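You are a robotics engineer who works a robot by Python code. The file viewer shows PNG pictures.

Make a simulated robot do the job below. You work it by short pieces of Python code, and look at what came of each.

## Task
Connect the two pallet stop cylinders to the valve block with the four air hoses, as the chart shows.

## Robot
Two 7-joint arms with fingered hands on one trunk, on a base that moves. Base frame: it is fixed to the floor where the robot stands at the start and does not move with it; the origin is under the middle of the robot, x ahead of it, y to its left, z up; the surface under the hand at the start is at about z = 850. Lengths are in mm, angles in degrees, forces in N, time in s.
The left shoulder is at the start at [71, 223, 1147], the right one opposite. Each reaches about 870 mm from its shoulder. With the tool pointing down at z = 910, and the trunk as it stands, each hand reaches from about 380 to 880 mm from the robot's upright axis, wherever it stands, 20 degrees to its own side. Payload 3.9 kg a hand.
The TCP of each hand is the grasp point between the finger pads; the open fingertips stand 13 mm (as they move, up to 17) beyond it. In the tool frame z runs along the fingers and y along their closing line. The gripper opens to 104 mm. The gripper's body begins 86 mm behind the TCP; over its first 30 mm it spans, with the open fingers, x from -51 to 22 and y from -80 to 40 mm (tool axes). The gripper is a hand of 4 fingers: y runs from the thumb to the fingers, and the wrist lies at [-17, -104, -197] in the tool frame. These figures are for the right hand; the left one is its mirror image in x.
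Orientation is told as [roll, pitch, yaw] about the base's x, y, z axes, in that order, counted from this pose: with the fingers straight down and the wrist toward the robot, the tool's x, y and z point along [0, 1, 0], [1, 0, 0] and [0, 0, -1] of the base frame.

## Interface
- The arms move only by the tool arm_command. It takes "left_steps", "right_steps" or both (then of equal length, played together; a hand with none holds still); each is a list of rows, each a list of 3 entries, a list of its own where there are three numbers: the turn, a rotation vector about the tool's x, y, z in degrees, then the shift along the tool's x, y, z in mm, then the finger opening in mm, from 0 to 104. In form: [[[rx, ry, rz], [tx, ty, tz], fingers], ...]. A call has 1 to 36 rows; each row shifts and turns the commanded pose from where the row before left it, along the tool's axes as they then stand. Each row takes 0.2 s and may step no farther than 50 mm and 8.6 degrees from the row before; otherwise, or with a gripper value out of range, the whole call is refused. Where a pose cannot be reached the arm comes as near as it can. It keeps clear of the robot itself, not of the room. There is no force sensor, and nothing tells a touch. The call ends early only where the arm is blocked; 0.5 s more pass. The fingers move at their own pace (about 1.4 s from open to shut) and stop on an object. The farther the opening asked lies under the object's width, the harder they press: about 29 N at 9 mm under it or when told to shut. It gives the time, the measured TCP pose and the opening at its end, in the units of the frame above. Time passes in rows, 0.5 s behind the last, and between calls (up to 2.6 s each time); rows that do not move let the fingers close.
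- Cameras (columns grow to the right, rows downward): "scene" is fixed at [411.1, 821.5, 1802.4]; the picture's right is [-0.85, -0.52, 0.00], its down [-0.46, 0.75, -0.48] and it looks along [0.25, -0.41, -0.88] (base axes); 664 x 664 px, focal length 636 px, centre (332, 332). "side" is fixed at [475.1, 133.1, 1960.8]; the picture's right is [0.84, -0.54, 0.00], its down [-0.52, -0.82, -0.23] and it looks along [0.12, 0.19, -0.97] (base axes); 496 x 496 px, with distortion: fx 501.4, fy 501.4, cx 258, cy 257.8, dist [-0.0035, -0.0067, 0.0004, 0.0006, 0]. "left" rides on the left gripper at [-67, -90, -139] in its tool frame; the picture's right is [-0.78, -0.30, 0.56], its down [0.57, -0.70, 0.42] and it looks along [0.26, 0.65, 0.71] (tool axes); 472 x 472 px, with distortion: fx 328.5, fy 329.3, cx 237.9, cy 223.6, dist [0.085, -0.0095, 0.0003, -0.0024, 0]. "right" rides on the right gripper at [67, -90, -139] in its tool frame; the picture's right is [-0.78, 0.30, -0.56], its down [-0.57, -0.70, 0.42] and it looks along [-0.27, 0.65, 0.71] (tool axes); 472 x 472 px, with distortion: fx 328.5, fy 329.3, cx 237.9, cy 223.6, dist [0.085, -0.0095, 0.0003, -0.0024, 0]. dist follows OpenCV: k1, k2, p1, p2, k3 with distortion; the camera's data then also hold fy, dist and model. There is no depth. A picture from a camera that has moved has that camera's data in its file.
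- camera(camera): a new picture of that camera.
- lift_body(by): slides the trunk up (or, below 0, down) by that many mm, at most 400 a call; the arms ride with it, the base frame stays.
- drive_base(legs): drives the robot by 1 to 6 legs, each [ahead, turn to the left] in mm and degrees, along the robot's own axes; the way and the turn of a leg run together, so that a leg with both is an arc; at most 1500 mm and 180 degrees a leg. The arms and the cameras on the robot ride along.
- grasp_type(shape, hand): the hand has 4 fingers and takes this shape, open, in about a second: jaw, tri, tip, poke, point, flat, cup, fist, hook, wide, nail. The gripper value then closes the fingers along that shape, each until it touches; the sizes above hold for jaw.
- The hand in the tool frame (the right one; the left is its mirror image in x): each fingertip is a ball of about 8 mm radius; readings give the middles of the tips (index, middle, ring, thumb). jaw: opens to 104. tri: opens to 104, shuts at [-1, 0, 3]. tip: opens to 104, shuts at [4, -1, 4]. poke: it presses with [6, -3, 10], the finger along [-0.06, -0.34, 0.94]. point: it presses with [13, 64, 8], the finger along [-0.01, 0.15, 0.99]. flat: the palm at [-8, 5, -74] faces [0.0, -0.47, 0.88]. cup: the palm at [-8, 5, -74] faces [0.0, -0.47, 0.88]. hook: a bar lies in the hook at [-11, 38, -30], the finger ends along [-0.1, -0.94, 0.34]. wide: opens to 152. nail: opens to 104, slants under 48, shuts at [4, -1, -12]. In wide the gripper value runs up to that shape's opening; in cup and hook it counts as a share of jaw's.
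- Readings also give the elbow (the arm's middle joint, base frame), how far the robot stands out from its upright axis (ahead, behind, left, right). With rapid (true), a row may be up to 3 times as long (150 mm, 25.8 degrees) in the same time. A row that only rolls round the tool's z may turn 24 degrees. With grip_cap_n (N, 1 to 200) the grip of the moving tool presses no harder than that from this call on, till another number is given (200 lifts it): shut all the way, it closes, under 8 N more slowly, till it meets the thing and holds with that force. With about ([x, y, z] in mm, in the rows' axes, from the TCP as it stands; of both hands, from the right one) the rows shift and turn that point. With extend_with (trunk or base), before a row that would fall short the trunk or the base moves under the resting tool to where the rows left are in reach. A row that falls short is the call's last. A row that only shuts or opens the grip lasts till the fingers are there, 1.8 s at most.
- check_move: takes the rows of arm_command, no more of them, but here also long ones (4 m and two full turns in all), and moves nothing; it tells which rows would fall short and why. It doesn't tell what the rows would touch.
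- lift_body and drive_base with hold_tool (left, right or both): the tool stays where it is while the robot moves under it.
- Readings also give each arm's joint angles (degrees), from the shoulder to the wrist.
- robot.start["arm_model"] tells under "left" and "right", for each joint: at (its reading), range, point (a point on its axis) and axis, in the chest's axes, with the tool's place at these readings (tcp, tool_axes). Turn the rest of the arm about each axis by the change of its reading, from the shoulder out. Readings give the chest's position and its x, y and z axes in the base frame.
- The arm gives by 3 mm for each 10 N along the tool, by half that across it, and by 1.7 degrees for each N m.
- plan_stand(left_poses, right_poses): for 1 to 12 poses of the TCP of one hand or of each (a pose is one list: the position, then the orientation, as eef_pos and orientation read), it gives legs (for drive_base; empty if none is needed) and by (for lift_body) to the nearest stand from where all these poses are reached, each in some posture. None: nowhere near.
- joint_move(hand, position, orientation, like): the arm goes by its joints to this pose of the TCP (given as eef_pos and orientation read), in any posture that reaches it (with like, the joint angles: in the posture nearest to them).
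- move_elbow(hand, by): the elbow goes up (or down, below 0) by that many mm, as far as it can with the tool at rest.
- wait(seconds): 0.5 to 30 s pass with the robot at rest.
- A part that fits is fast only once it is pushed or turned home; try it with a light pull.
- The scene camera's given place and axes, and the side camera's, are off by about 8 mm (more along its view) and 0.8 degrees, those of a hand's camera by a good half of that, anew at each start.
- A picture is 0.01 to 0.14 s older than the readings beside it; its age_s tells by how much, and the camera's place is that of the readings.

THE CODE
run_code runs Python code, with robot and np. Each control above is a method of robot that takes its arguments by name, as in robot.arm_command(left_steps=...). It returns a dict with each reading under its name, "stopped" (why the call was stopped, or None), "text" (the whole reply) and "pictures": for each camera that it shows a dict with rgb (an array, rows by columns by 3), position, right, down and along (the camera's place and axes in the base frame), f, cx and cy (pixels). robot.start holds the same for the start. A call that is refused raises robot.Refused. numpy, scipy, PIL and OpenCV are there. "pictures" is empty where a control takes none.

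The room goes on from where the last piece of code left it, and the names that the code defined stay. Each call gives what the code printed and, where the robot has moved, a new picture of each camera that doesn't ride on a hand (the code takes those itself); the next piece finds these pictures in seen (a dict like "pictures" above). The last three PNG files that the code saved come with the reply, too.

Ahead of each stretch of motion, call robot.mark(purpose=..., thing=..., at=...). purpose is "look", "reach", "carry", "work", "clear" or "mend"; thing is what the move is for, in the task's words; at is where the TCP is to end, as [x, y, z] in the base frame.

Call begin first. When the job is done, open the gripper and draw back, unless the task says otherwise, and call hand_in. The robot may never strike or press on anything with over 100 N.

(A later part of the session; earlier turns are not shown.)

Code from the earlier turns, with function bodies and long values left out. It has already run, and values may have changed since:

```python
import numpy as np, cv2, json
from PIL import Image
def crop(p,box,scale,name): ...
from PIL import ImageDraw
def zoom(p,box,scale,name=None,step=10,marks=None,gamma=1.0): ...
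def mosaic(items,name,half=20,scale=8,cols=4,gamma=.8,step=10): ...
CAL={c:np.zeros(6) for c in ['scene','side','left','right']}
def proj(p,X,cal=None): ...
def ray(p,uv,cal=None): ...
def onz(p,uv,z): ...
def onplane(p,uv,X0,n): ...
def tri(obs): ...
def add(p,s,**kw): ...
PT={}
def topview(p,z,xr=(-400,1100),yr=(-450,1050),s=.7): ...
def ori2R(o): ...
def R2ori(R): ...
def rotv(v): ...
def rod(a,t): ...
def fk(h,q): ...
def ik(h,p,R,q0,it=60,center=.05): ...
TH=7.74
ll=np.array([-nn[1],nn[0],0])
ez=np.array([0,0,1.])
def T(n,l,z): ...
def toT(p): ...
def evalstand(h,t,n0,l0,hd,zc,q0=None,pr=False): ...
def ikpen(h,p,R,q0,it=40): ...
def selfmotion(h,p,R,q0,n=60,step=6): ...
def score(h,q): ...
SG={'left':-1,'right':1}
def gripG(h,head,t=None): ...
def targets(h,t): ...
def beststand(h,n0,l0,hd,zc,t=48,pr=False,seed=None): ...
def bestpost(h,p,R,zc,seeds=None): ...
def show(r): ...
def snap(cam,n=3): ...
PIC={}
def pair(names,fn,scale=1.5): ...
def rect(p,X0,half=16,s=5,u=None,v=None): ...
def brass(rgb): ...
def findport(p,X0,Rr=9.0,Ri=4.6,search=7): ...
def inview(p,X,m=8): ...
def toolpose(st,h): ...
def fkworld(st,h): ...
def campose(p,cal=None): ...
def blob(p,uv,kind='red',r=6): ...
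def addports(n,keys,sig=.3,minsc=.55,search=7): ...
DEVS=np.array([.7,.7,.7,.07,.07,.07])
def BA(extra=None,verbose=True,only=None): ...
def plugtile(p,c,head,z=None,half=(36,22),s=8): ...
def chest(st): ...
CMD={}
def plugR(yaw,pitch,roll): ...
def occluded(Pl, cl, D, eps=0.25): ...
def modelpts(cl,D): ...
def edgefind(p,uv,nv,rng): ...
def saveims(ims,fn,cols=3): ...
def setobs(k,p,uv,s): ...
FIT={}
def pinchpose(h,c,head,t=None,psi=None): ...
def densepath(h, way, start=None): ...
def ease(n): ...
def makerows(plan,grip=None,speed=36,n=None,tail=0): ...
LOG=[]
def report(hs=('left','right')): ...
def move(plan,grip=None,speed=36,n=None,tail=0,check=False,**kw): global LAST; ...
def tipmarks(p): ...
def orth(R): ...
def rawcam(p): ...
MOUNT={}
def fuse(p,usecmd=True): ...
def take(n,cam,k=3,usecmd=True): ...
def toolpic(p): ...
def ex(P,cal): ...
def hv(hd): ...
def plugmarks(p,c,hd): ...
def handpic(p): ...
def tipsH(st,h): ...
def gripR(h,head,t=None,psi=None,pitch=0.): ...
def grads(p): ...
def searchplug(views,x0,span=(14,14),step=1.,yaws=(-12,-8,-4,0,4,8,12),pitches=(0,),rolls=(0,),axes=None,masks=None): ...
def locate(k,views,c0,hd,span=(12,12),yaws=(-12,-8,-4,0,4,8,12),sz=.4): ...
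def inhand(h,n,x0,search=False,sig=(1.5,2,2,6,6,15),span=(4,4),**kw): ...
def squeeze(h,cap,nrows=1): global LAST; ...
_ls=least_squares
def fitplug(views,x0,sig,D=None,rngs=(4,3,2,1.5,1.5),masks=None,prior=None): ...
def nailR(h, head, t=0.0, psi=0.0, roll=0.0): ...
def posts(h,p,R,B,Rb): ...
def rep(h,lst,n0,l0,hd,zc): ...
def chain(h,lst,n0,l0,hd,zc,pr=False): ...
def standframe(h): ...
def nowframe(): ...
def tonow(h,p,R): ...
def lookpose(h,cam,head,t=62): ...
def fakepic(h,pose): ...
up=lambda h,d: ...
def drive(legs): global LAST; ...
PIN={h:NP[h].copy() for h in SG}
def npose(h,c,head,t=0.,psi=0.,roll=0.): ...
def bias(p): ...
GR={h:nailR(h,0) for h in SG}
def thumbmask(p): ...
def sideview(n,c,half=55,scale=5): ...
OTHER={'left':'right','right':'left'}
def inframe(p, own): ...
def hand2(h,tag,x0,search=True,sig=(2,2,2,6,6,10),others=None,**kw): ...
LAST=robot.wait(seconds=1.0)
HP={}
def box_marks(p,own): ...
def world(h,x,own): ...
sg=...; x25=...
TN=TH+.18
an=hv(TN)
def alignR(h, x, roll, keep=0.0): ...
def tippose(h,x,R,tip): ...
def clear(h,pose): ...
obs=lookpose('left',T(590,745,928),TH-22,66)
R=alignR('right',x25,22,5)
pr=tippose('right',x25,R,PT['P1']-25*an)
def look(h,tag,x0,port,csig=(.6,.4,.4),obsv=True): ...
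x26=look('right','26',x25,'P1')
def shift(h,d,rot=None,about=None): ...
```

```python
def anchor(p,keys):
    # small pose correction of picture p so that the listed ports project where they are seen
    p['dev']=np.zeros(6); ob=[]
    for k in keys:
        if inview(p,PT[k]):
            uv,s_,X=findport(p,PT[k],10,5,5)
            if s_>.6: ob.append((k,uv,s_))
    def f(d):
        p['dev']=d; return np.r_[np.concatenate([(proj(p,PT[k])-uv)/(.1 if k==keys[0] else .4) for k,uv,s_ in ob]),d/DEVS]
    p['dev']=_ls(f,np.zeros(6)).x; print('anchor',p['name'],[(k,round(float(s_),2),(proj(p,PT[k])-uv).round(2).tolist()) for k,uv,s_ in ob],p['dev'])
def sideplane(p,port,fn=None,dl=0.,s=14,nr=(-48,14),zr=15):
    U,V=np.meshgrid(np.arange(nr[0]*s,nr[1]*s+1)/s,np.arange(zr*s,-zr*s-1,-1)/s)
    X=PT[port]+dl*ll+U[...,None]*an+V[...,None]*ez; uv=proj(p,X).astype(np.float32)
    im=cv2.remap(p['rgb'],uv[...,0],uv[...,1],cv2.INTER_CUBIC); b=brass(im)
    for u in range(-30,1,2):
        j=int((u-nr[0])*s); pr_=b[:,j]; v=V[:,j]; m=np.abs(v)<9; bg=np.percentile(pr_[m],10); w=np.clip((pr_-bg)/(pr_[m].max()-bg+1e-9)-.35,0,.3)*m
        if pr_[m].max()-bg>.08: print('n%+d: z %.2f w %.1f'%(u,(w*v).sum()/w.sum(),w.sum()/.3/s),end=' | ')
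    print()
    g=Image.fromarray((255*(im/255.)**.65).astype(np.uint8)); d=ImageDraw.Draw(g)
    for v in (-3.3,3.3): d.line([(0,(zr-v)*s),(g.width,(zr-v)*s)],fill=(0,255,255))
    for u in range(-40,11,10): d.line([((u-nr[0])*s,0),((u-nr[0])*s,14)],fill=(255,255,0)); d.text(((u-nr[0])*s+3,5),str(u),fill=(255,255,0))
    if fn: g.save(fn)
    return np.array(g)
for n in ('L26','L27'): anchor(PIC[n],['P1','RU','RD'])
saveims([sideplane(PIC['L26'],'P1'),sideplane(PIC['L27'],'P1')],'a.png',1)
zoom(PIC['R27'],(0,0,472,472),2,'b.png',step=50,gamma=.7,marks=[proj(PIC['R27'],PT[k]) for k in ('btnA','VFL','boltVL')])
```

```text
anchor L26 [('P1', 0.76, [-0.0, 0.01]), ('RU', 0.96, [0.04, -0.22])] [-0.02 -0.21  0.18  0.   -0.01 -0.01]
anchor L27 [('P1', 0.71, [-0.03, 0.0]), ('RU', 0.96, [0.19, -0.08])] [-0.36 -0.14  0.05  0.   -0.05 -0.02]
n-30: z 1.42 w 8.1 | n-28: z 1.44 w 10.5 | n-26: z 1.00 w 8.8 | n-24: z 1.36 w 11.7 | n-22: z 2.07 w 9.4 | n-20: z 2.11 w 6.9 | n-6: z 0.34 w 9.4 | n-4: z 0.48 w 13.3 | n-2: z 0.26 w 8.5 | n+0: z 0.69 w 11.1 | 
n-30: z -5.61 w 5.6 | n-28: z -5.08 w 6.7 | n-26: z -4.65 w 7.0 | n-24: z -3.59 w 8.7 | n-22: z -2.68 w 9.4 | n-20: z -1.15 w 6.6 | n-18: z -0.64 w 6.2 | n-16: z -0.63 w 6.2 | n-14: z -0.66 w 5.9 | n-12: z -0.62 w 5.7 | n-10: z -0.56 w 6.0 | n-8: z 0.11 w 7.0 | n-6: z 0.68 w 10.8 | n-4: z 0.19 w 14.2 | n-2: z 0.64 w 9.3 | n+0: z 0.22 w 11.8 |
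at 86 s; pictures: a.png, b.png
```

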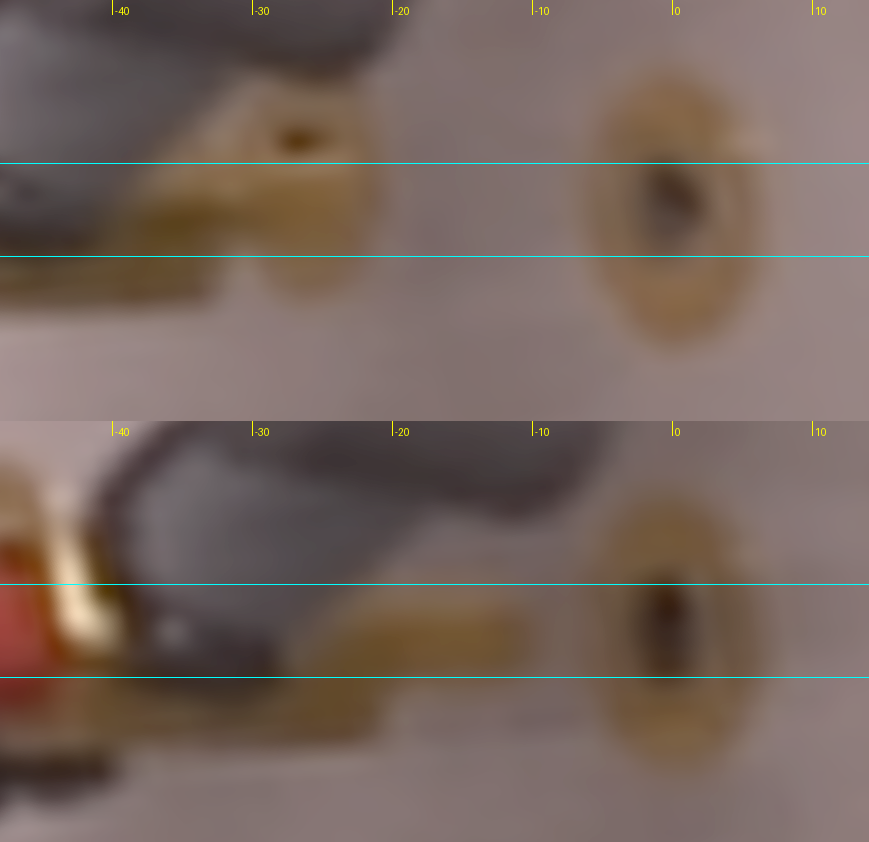

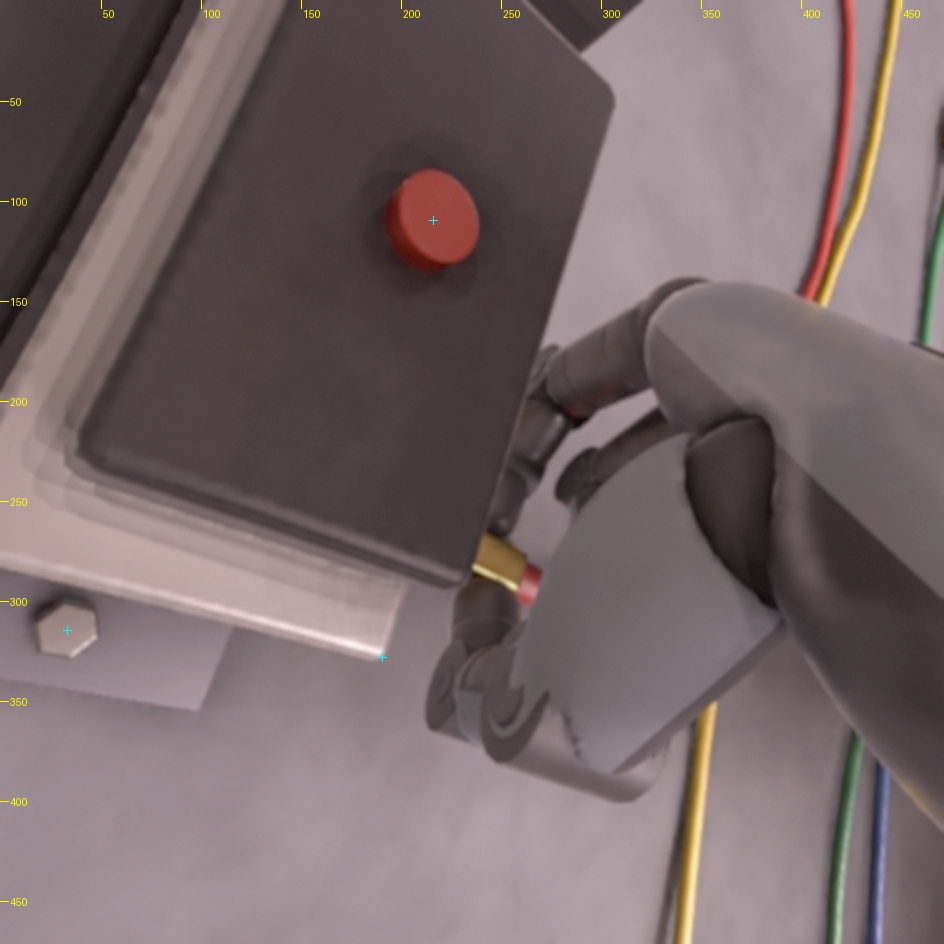

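```python
robot.mark(purpose='work',thing='red air hose plug into valve port 1',at=(CMD['right'][0]+26*an).round().tolist())
d=-.4*ll+.9*ez
move({'right':[shift('right',d+8*an),shift('right',d+18*an)]},n=7)
take('R28','right',usecmd=False); take('L28','left',4); print(tipsH(LAST,'right').round(1).tolist(),toT(bias(PIC['R28'])[0]))
PIC['L28']['position'],PIC['L28']['Rn'],PIC['L28']['dev']=PIC['L27']['position'],PIC['L27']['Rn'],PIC['L27']['dev']
saveims([sideplane(PIC['L27'],'P1',nr=(-58,14)),sideplane(PIC['L28'],'P1',nr=(-58,14))],'a.png',1)
zoom(PIC['R28'],(0,0,472,472),2,'b.png',step=50,gamma=.7,marks=[proj(PIC['R28'],PT[k]) for k in ('btnA','VFL','boltVL')])
saveims([sideview('L28',PT['P1']-30*an+20*ez,70,7)],'c.png')
```

```text
right pinch [824.53 321.75 898.73] err [-3.75 -0.45 -2.06] [ 0.09  0.02 -0.12] w 9.6 tips [8.2, 10.9, -12.0] [0.5, -15.2, -13.1] q [ 43.  30.   1.  34.  12. -96. 107.]
t 88.0 stopped None
[[4.2, -11.9, 0.0], [-3.5, 14.2, 1.1]] [-4.06  0.34 -0.58]
n-30: z -5.61 w 5.6 | n-28: z -5.08 w 6.7 | n-26: z -4.65 w 7.0 | n-24: z -3.59 w 8.7 | n-22: z -2.68 w 9.4 | n-20: z -1.15 w 6.6 | n-18: z -0.64 w 6.2 | n-16: z -0.63 w 6.2 | n-14: z -0.66 w 5.9 | n-12: z -0.62 w 5.7 | n-10: z -0.56 w 6.0 | n-8: z 0.11 w 7.0 | n-6: z 0.68 w 10.8 | n-4: z 0.19 w 14.2 | n-2: z 0.64 w 9.3 | n+0: z 0.22 w 11.8 | 
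n-30: z -3.17 w 9.0 | n-28: z -2.52 w 12.8 | n-26: z -3.99 w 9.8 | n-24: z -5.71 w 6.5 | n-22: z -6.09 w 5.7 | n-20: z -6.29 w 5.3 | n-18: z -6.27 w 5.4 | n-16: z -5.98 w 5.9 | n-14: z -5.62 w 6.5 | n-12: z -4.80 w 7.8 | n-10: z -3.69 w 8.9 | n-8: z -2.00 w 6.9 | n-6: z -1.19 w 4.5 | n-4: z -0.97 w 4.6 | n-2: z -1.01 w 7.5 | n+0: z -1.00 w 14.5 |
at 88 s; pictures: scene, side, a.png, b.png, c.png
```

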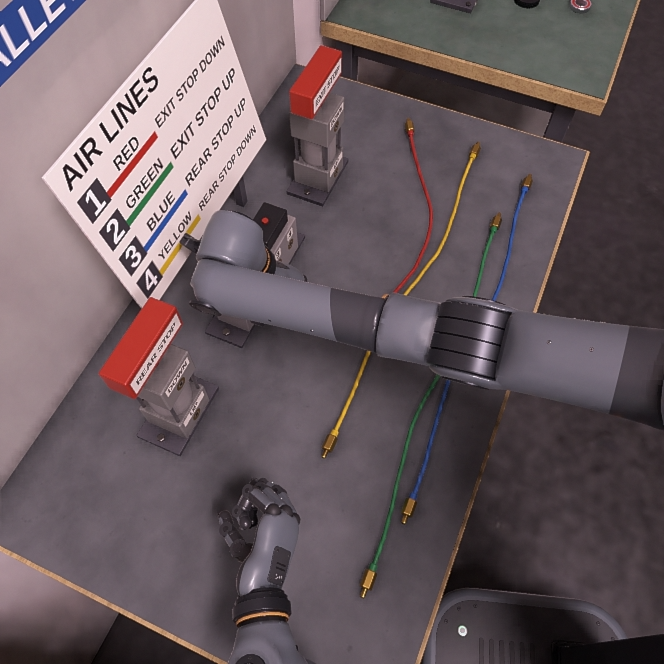

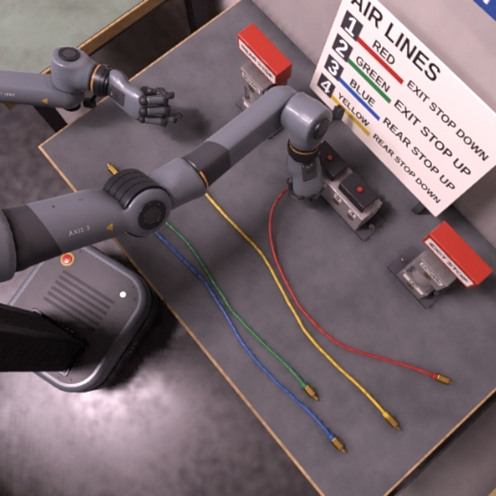

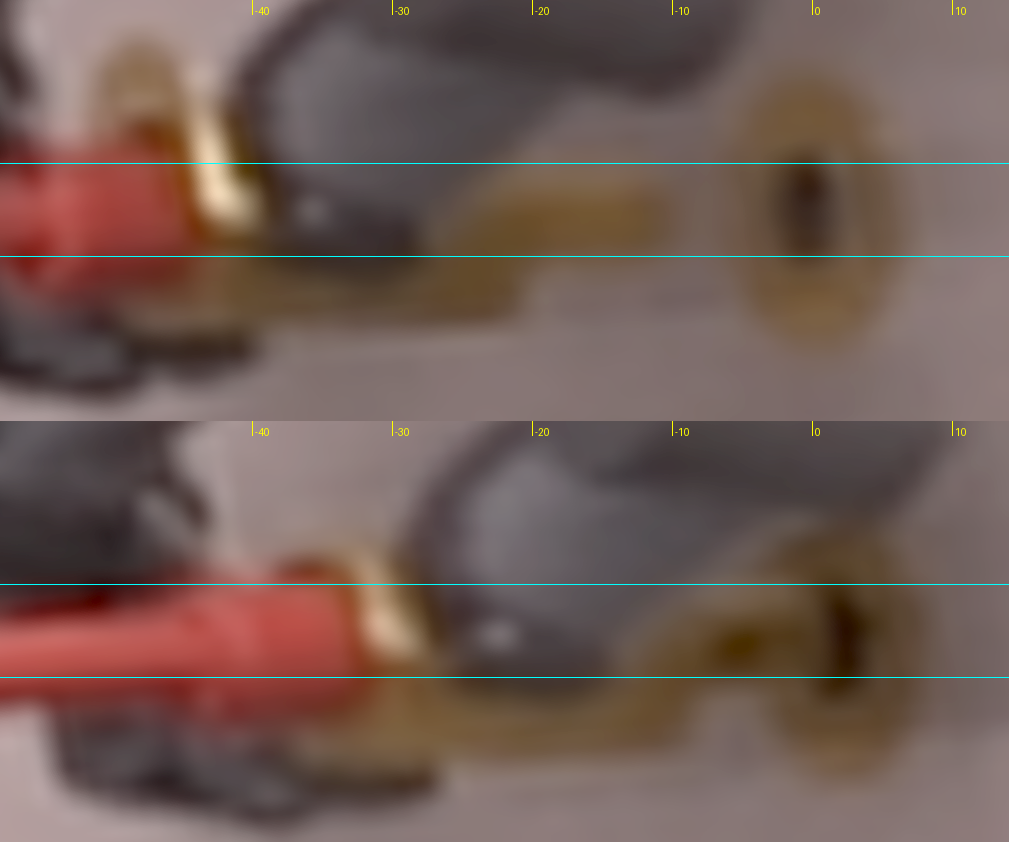

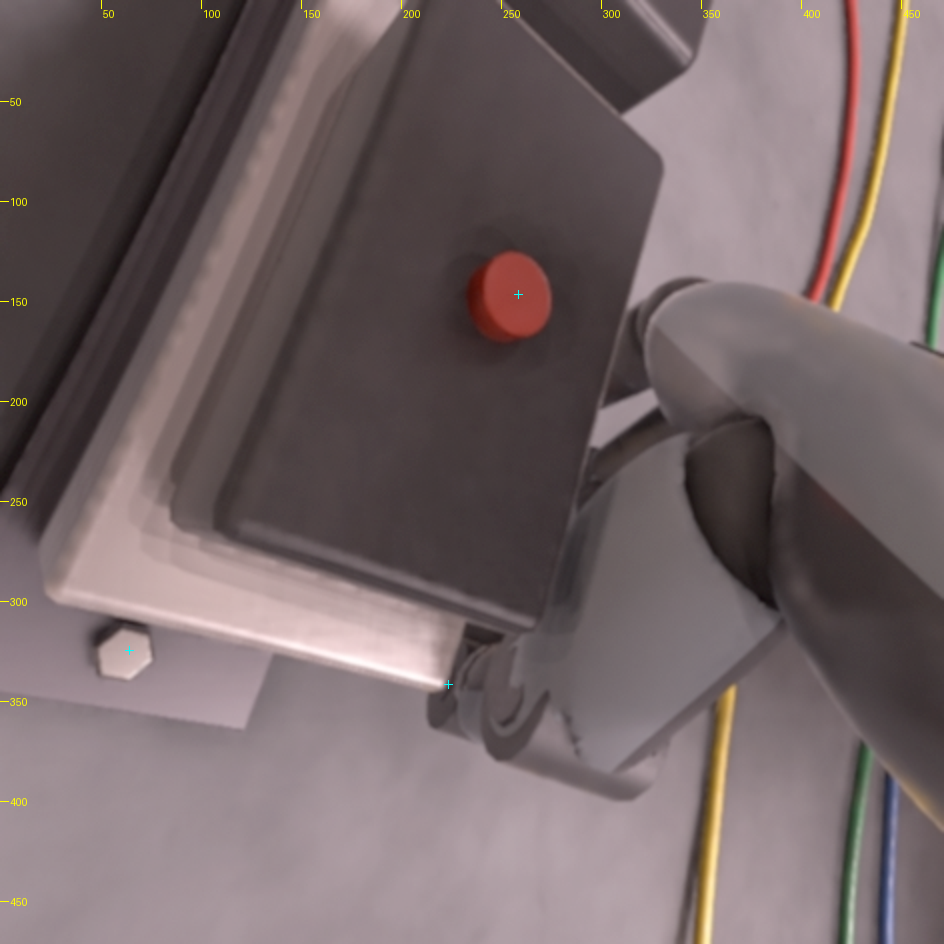

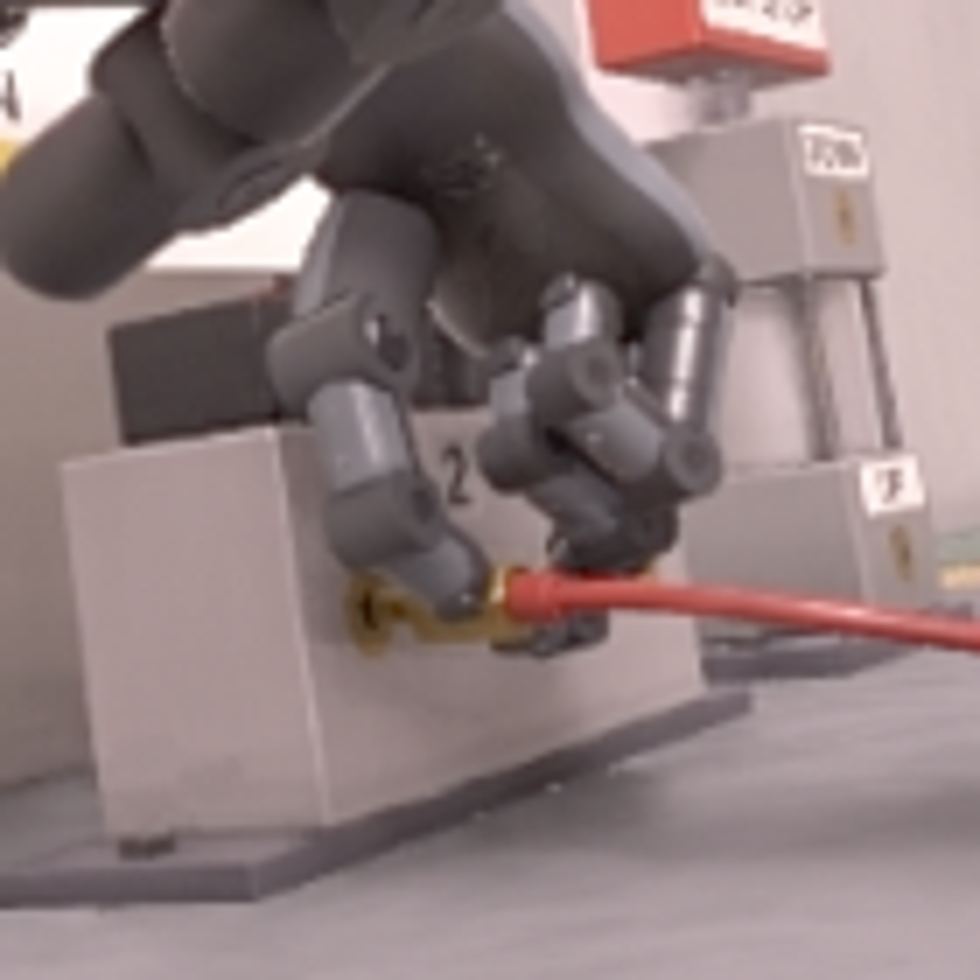

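```python
print(LAST['text'])
for c_,st in LOG[-3:]: print(st['time_s'],'chest',st['chest position'],st['chest axes'],'base',st['robot x, y, heading'],'left',toT(np.array(st['left_eef_pos'])),st['left_orientation'])
qo=handpic(PIC['R27']); c0=campose(qo)[0]; x=x26; a=plugR(x[3],x[4]-5,0)[:,0]
for uv in ((262,320),(268,292),(275,270),(287,251),(300,237),(324,161)):
    d=ray(qo,uv)[1]; print(uv,[(int(s),(c0+s*d).round(0).tolist(),round(float((c0+s*d-x[:3])@a))) for s in (90,105,120)])
p=PIC['R28']; print('solenoid edge marks',[proj(p,T(862.6,l,970)).round(0) for l in (335,320,300,280)])
```

```text
time_s: 88.0
left_eef_pos: [622.6, 710.1, 955.1]
left_orientation: [64.7, -15.7, -97.7]
left_gripper_width: 40.5
left_shape: tip
left_fingertips: [[-9.1, 27.0, 3.6], [12.4, -3.7, -45.9], [29.4, -6.9, -53.7], [0.1, -29.5, 2.2]]
left_joint angles: [34.9, 14.6, -62.4, 63.9, -30.6, 25.1, 2.4]
left_elbow: [156.4, 976.0, 1101.4]
right_eef_pos: [768.1, 433.7, 888.0]
right_orientation: [-10.7, 19.9, -99.9]
right_gripper_width: 9.6
right_shape: nail
right_fingertips: [[8.2, 10.9, -12.0], [-11.4, -2.3, -56.4], [-29.9, -4.7, -63.9], [0.5, -15.2, -13.1]]
right_joint angles: [42.8, 29.5, 1.1, 34.0, 12.5, -96.2, 106.9]
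right_elbow: [449.0, 463.6, 1172.5]
right joints allow a turn about the tool's z of: [0.0, -150.0]
trunk travel left (down, up): [-780.0, 160.0]
robot x, y, heading: [34.9, 637.2, 26.2]
stands out: [696.0, 237.0, 329.0, 574.0]
chest position: [34.6, 635.2, 1328.1]
chest axes: [[0.8986, 0.4389, 0.0012], [-0.4389, 0.8986, -0.0003], [-0.0012, -0.0002, 1.0]]
85.2 chest [36.4, 635.4, 1326.7] [[0.8982, 0.4396, -0.0002], [-0.4396, 0.8982, 0.0001], [0.0002, -0.0001, 1.0]] base [35.0, 637.3, 26.3] left [714.63 620.91 953.7 ] [64.7, -15.8, -97.7]
86.2 chest [36.5, 635.4, 1326.7] [[0.8982, 0.4396, -0.0002], [-0.4396, 0.8982, 0.0002], [0.0002, -0.0001, 1.0]] base [35.0, 637.3, 26.3] left [714.77 621.2  954.  ] [64.7, -15.7, -97.6]
88.0 chest [34.6, 635.2, 1328.1] [[0.8986, 0.4389, 0.0012], [-0.4389, 0.8986, -0.0003], [-0.0012, -0.0002, 1.0]] base [34.9, 637.2, 26.2] left [712.56 619.78 955.1 ] [64.7, -15.7, -97.7]
(262, 320) [(90, [20.0, 49.0, 60.0], 37), (105, [13.0, 42.0, 49.0], 27), (120, [6.0, 35.0, 37.0], 17)]
(268, 292) [(90, [22.0, 42.0, 63.0], 38), (105, [16.0, 35.0, 52.0], 28), (120, [9.0, 27.0, 41.0], 18)]
(275, 270) [(90, [24.0, 37.0, 66.0], 38), (105, [18.0, 29.0, 55.0], 28), (120, [11.0, 20.0, 45.0], 18)]
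(287, 251) [(90, [24.0, 33.0, 70.0], 37), (105, [18.0, 23.0, 60.0], 27), (120, [12.0, 14.0, 50.0], 18)]
(300, 237) [(90, [24.0, 29.0, 74.0], 36), (105, [18.0, 19.0, 64.0], 26), (120, [11.0, 9.0, 55.0], 16)]
(324, 161) [(90, [32.0, 16.0, 87.0], 41), (105, [27.0, 3.0, 80.0], 32), (120, [22.0, -9.0, 73.0], 22)]
solenoid edge marks [array([266., 305.]), array([281., 250.]), array([299., 185.]), array([316., 125.])]
at 88 s; pictures: none, as the robot has not moved
```

```python
def plugpts(h,x):
    p,R=CMD[h]; M=R@GR[h].T; c=p+R@PIN[h]+M@x[:3]; a=M@plugR(*x[3:])[:,0]; return c,a,M@plugR(x[3],0,0)[:,1]
xh=np.array([3.9,.5,-2.1,16.5,5.8,-15.])
c,a,lat=plugpts('right',xh); print(toT(c+25*a-PT['P1']),toT(a),toT(lat))
robot.mark(purpose='mend',thing='red air hose plug at valve port 1 (thumb base touched the solenoid)',at=(CMD['right'][0]-10*an).round().tolist())
move({'right':[shift('right',-8*an),shift('right',-12*an,-7*lat,c+25*a)]},n=6)
def obsview(h,tag,port,keys,prev=None):
    own=take(h[0].upper()+tag,h); p=take(OTHER[h][0].upper()+tag,OTHER[h],4); anchor(p,keys)
    print('tips',tipsH(LAST,h).round(1).tolist(),'bias',toT(bias(own)[0]),'chest tilt',LAST['chest axes'][2][:2])
    ims=[sideplane(p,port,nr=(-58,14))]
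    if prev: ims=[PREV['im']]+ims
    PREV['im']=ims[-1]; saveims(ims,'a.png',1)
    zoom(own,(0,0,472,472),1.6,'b.png',step=50,gamma=.7,marks=[proj(own,PT[k]) for k in ('btnA','btnB','VFL','VFR','boltVL','boltVR') if inview(own,PT[k])])
    saveims([sideview(p['name'],PT[port]-30*an+20*ez,70,6)],'c.png')
PREV={}
obsview('right','29','P1',['RU','P1','RD'])
```

```text
[ 4.73 -0.59 -1.3 ] [ 1.   -0.01  0.02] [-0.    0.93  0.37]
right pinch [815.93 322.54 896.23] err [-0.34 -0.95 -1.31] [ 0.01 -0.04 -0.08] w 10.0 tips [8.2, 10.9, -12.0] [0.3, -15.0, -14.1] q [ 31.  28.   4.  53.  12. -98. 113.]
t 89.7 stopped None
anchor L29 [('RU', 0.96, [-0.01, -0.02]), ('P1', 0.65, [0.05, 0.1])] [-0.23 -0.54  0.27  0.03 -0.01 -0.  ]
tips [[4.2, -11.9, 0.0], [-3.7, 14.0, 2.1]] bias [-0.28  0.57 -0.99] chest tilt [0.0005, 0.0]
n-30: z -7.37 w 3.2 | n-28: z -7.30 w 3.3 | n-26: z -7.08 w 3.7 | n-24: z -6.62 w 4.7 | n-22: z -6.09 w 5.7 | n-20: z -5.30 w 7.3 | n-18: z -4.21 w 9.1 | n-16: z -2.09 w 7.9 | n-14: z -0.73 w 5.3 | n-12: z -0.20 w 5.5 | n-10: z 0.08 w 5.2 | n-8: z 0.08 w 4.9 | n-6: z -0.19 w 5.9 | n-4: z 0.03 w 10.8 | n-2: z -0.04 w 10.4 | n+0: z 1.44 w 4.4 |
at 90 s; pictures: scene, side, a.png, b.png, c.png
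```

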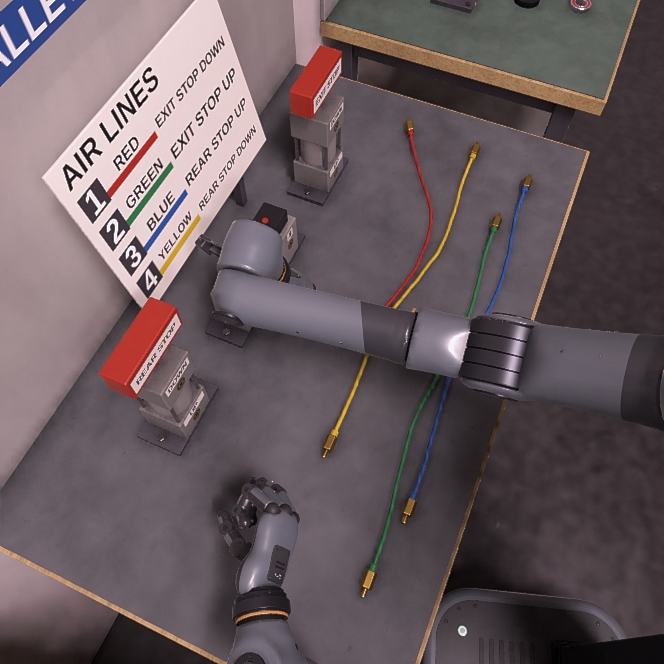

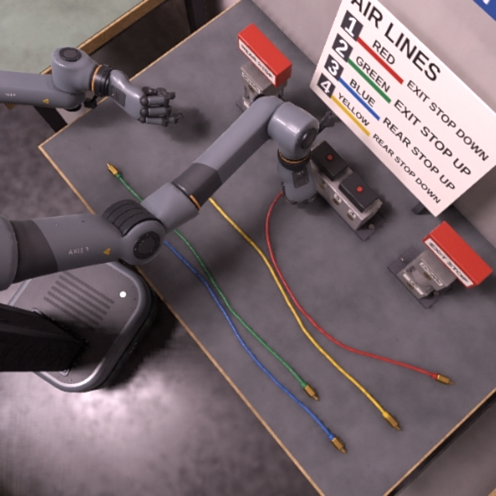

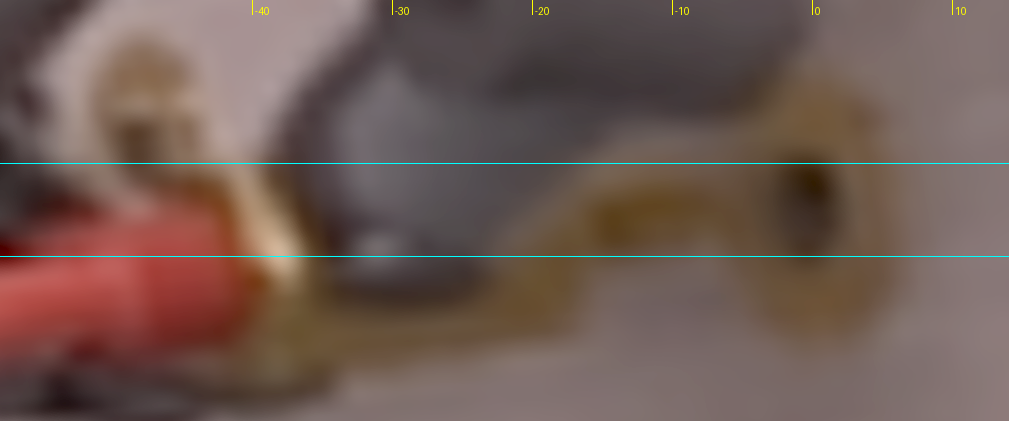

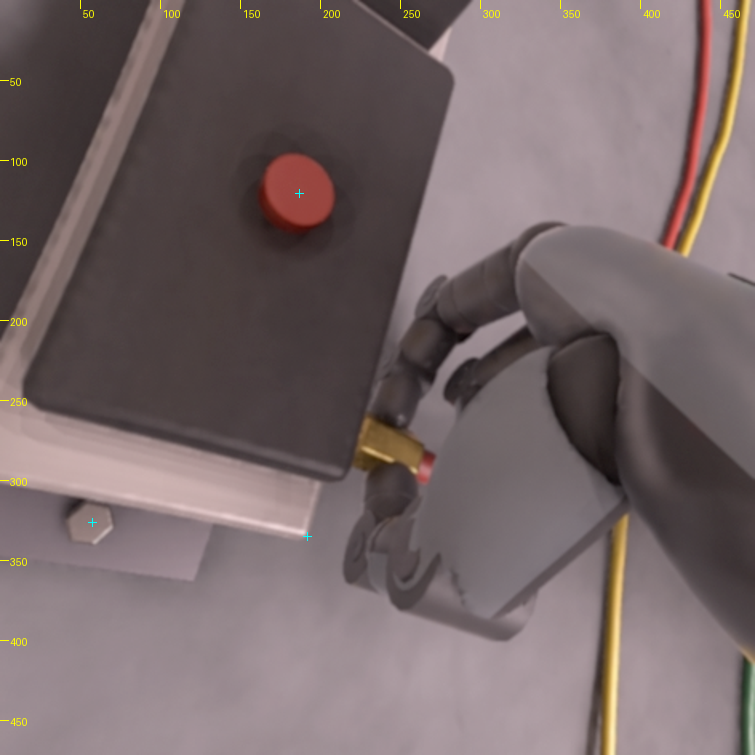

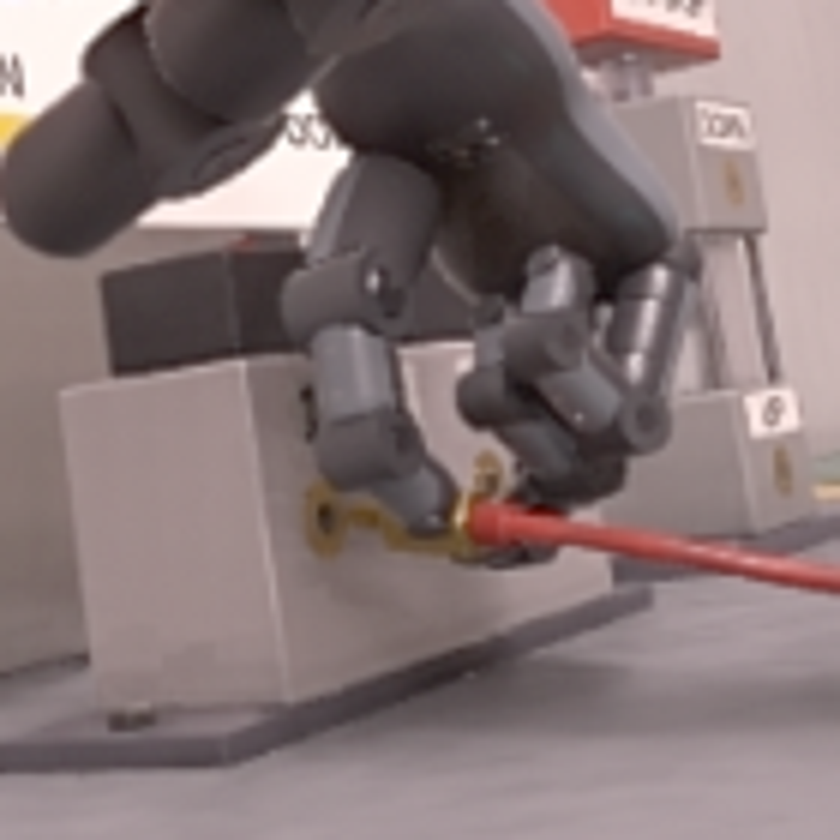

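```python
robot.mark(purpose='work',thing='red air hose plug into valve port 1',at=(CMD['right'][0]+20*an).round().tolist())
d=.3*ll-1.0*ez
move({'right':[shift('right',d+4*an),shift('right',d+13.5*an)]},n=6)
obsview('right','30','P1',['RU','RD'],prev=True)
```

```text
right pinch [827.77 324.05 895.91] err [-2.03  0.23 -0.61] [ 0.04  0.14 -0.1 ] w 9.9 tips [8.2, 10.9, -12.0] [-1.0, -14.0, -15.2] q [ 35.  29.   3.  46.  12. -95. 112.]
t 91.1 stopped None
anchor L30 [('RU', 0.97, [-0.01, -0.0])] [-0.61 -0.18  0.21  0.01 -0.04  0.01]
tips [[4.2, -11.9, 0.0], [-5.0, 13.0, 3.2]] bias [-2.49  0.89 -0.47] chest tilt [-0.0006, -0.0002]
n-30: z -5.93 w 6.1 | n-28: z -5.38 w 4.2 | n-26: z -4.38 w 6.6 | n-24: z -5.53 w 6.9 | n-22: z -7.53 w 2.8 | n-20: z -7.86 w 2.2 | n-18: z -8.01 w 1.9 | n-16: z -7.85 w 2.2 | n-14: z -7.66 w 2.6 | n-12: z -7.11 w 3.7 | n-10: z -6.41 w 5.0 | n-8: z -5.73 w 6.4 | n-6: z -4.97 w 7.7 | n-4: z -3.37 w 7.5 | n-2: z -3.35 w 8.8 | n+0: z -2.85 w 11.5 |
at 91 s; pictures: scene, side, a.png, b.png, c.png
```

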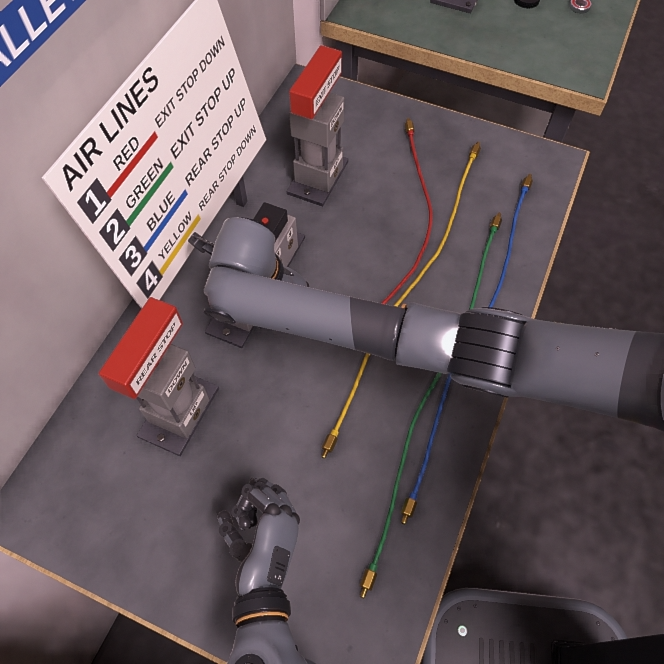

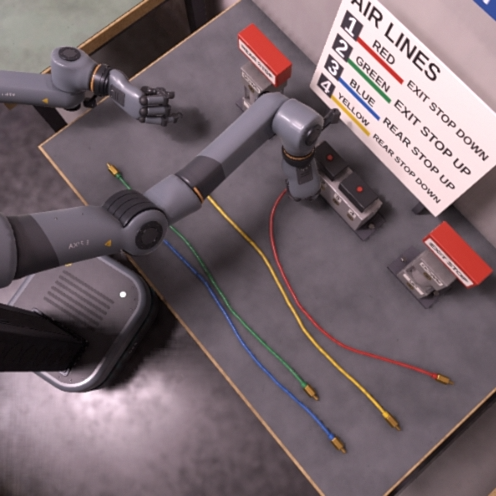

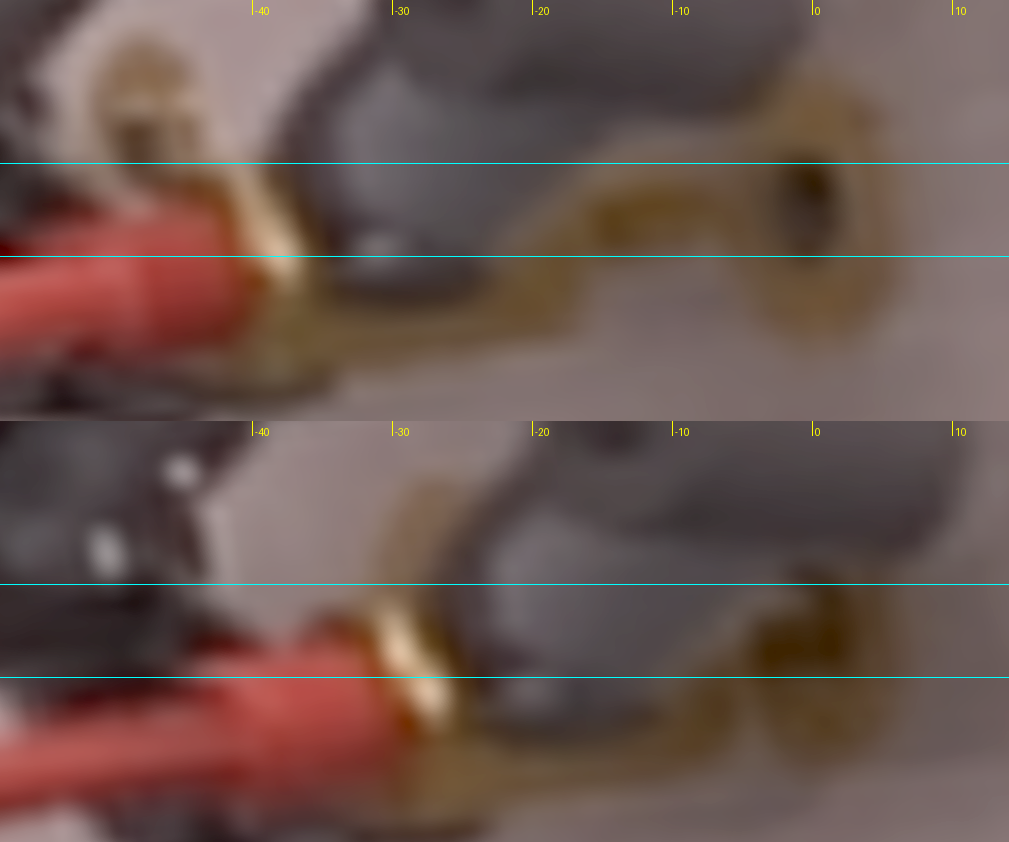

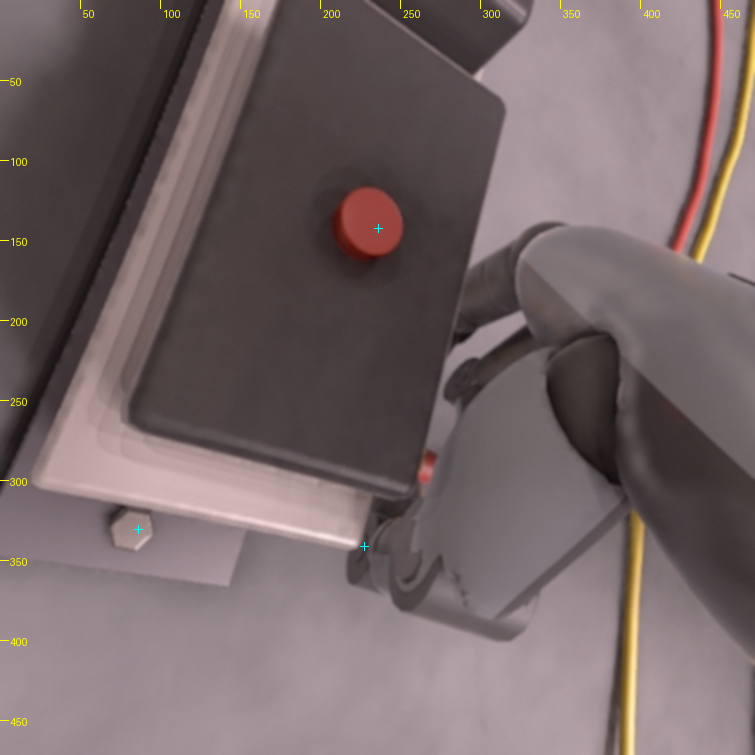

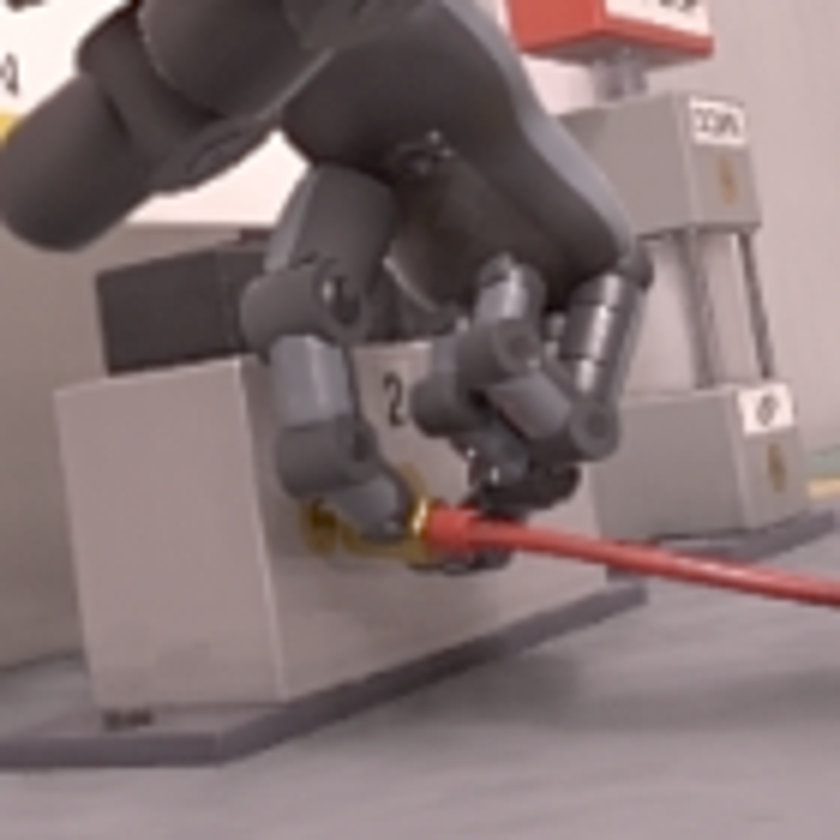

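```python
c,a,lat=plugpts('right',xh)
move({'right':[shift('right',3.5*ez-1.6*ll,-6*lat,c)]},n=6)
obsview('right','31','P1',['RU','RD'],prev=True)
```

```text
right pinch [828.65 323.21 897.91] err [-1.03  0.76 -1.73] [-0.32  0.43 -0.17] w 9.9 tips [8.2, 10.9, -12.0] [0.5, -14.4, -14.1] q [ 30.  27.   5.  55.  10. -94. 116.]
t 92.5 stopped None
anchor L31 [('RU', 0.97, [-0.01, -0.0])] [-0.69 -0.06  0.2   0.01 -0.04  0.01]
tips [[4.2, -11.9, 0.0], [-3.5, 13.4, 2.1]] bias [-1.57  1.2  -1.11] chest tilt [-0.0003, -0.0001]
n-30: z -4.31 w 6.9 | n-28: z -3.13 w 5.6 | n-26: z -3.55 w 8.6 | n-24: z -4.39 w 9.1 | n-22: z -6.04 w 5.6 | n-20: z -6.97 w 4.0 | n-18: z -7.07 w 3.8 | n-16: z -7.06 w 3.8 | n-14: z -6.96 w 4.0 | n-12: z -6.37 w 5.1 | n-10: z -5.53 w 6.8 | n-8: z -4.85 w 8.0 | n-6: z -3.91 w 8.2 | n-4: z -2.57 w 9.0 | n-2: z -2.15 w 9.0 | n+0: z -1.77 w 12.0 |
at 92 s; pictures: scene, side, a.png, b.png, c.png
```

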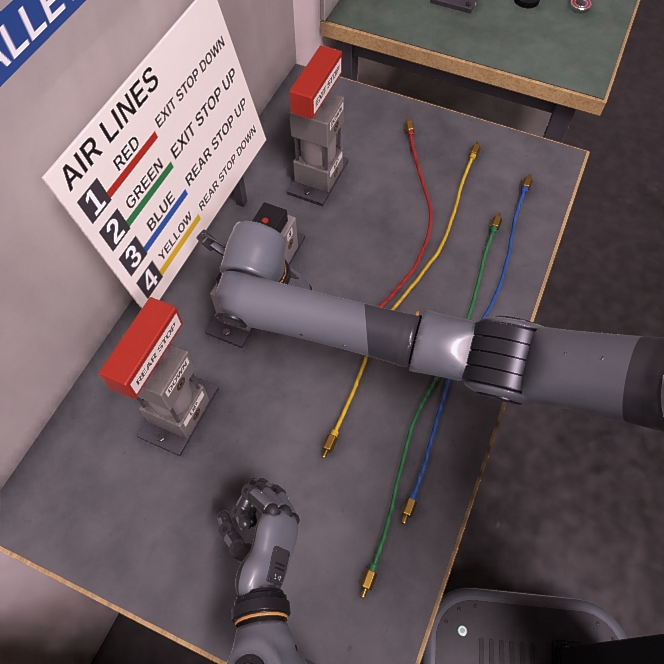

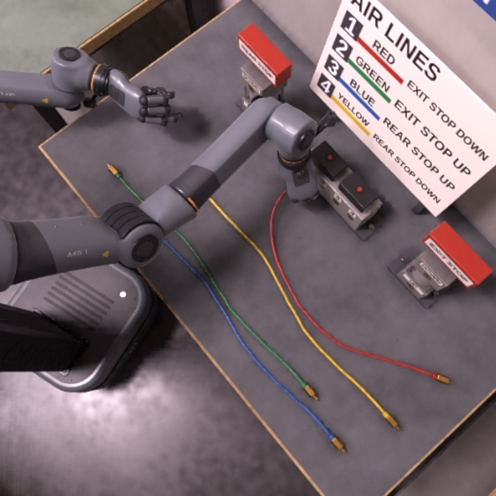

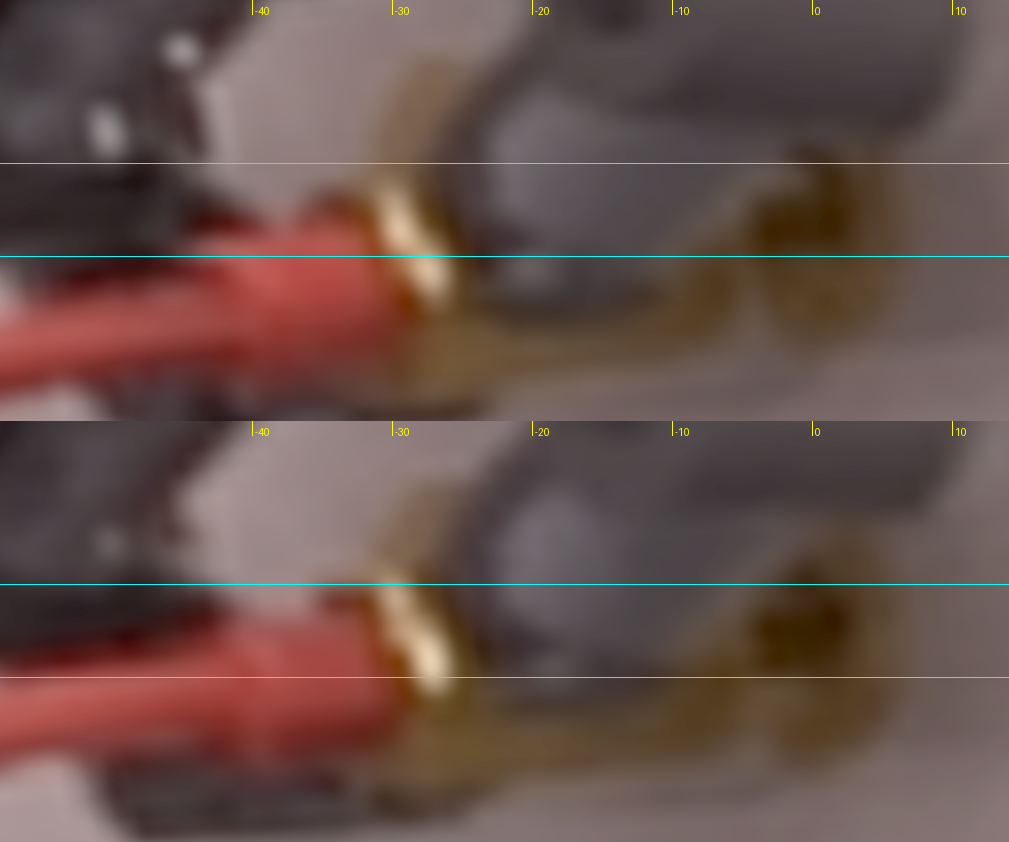

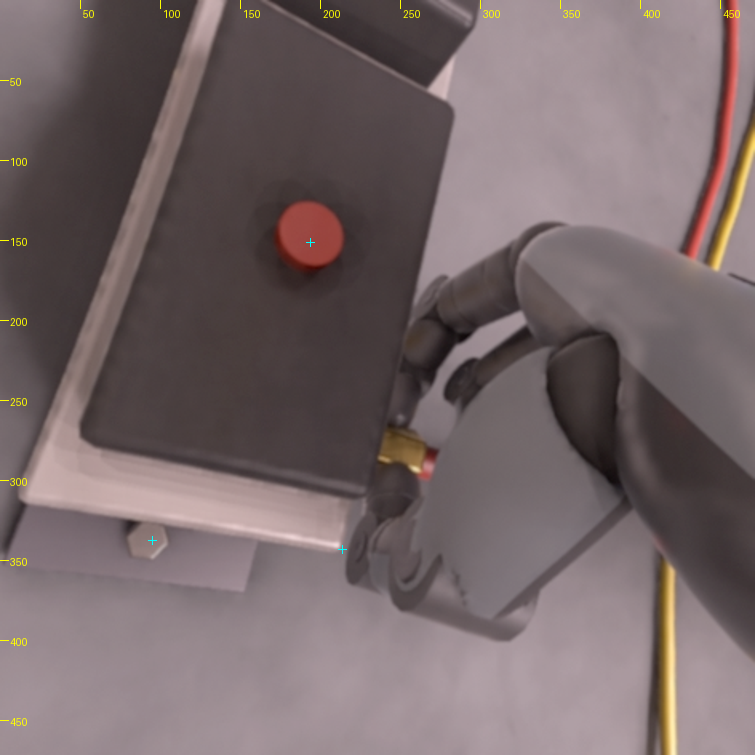

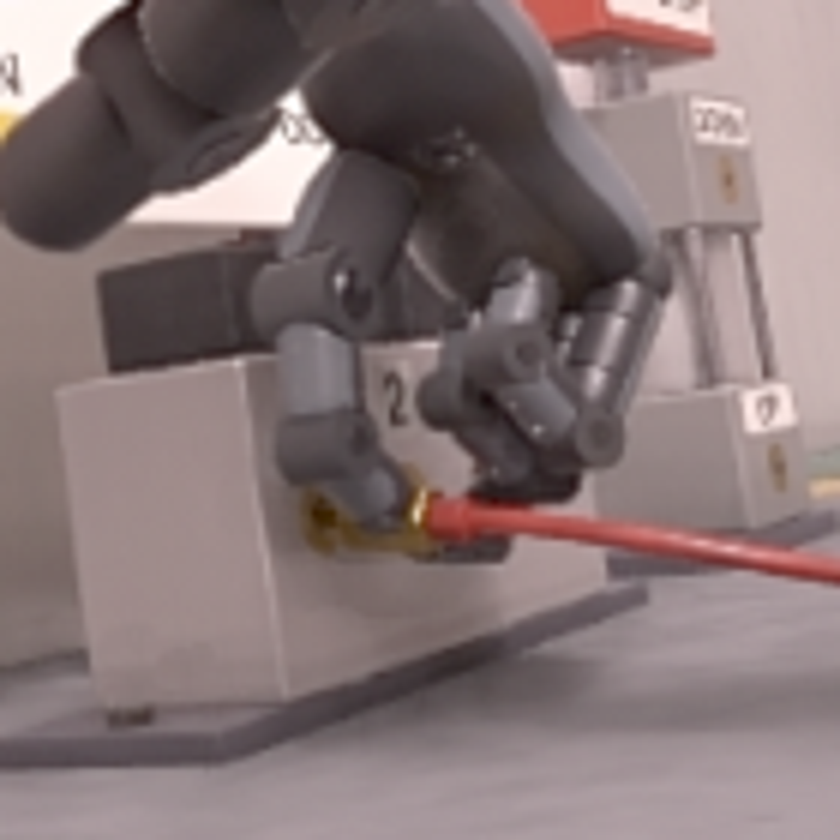

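```python
def redblob(p,uv,r=32):
    x,y=int(uv[0]),int(uv[1]); y0,x0=max(0,y-r),max(0,x-r); f=p['rgb'][y0:y+r+1,x0:x+r+1].astype(float); w=np.clip((f[...,0]-f[...,1])/(f.sum(-1)+20)-.12,0,.05)
    Y,X=np.mgrid[y0:y0+f.shape[0],x0:x0+f.shape[1]]; return np.array([(w*X).sum(),(w*Y).sum()])/w.sum()
def anchorbtn(p,k='btnA'):
    uv=redblob(p,proj(p,PT[k]))
    def f(d):
        p['dev']=d; return np.r_[(proj(p,PT[k])-uv)/.8,d/(DEVS*1.5)]
    p['dev']=_ls(f,np.zeros(6)).x; return toT(p['Rn']@p['dev'][:3])
def axisover(p,port,depth,fn=None,box=(190,230,300,330),sc_=7):
    c=PT[port]+(depth-25)*an; mk=[proj(p,c+u*an+s*r*ll) for u,r in ((-22,5.6),(-17,5.6),(-12.5,5.6),(-12,8),(-6,8),(0,8),(6,8),(12,8)) for s in (-1,0,1)]
    return np.array(zoom(p,box,sc_,fn,10,mk,.65))
for n in ('R26','R27','R29','R30','R31'): print(n,'camera correction',anchorbtn(PIC[n]),'true bias',toT(campose(PIC[n])[0]-PIC[n]['Rn']@CAL['right'][:3]-PIC[n]['cmd']['right'][0]-PIC[n]['cmd']['right'][1]@MOUNT['right'][0]))
saveims([axisover(PIC['R29'],'P1',-7.5),axisover(PIC['R31'],'P1',3.3)],'a.png')
```

```text
R26 camera correction [-0.32  0.13 -0.03] true bias [-0.56  0.29  0.2 ]
R27 camera correction [-0.1  -0.21  0.17] true bias [-0.09  0.88  0.27]
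R29 camera correction [-0.3  -0.35  0.23] true bias [-0.41 -0.26 -0.27]
R30 camera correction [-1.57 -0.12  0.6 ] true bias [-2.31 -0.08  0.12]
R31 camera correction [-0.4   0.51 -0.17] true bias [ 0.08  1.32 -1.26]
at 92 s; pictures: a.png
```

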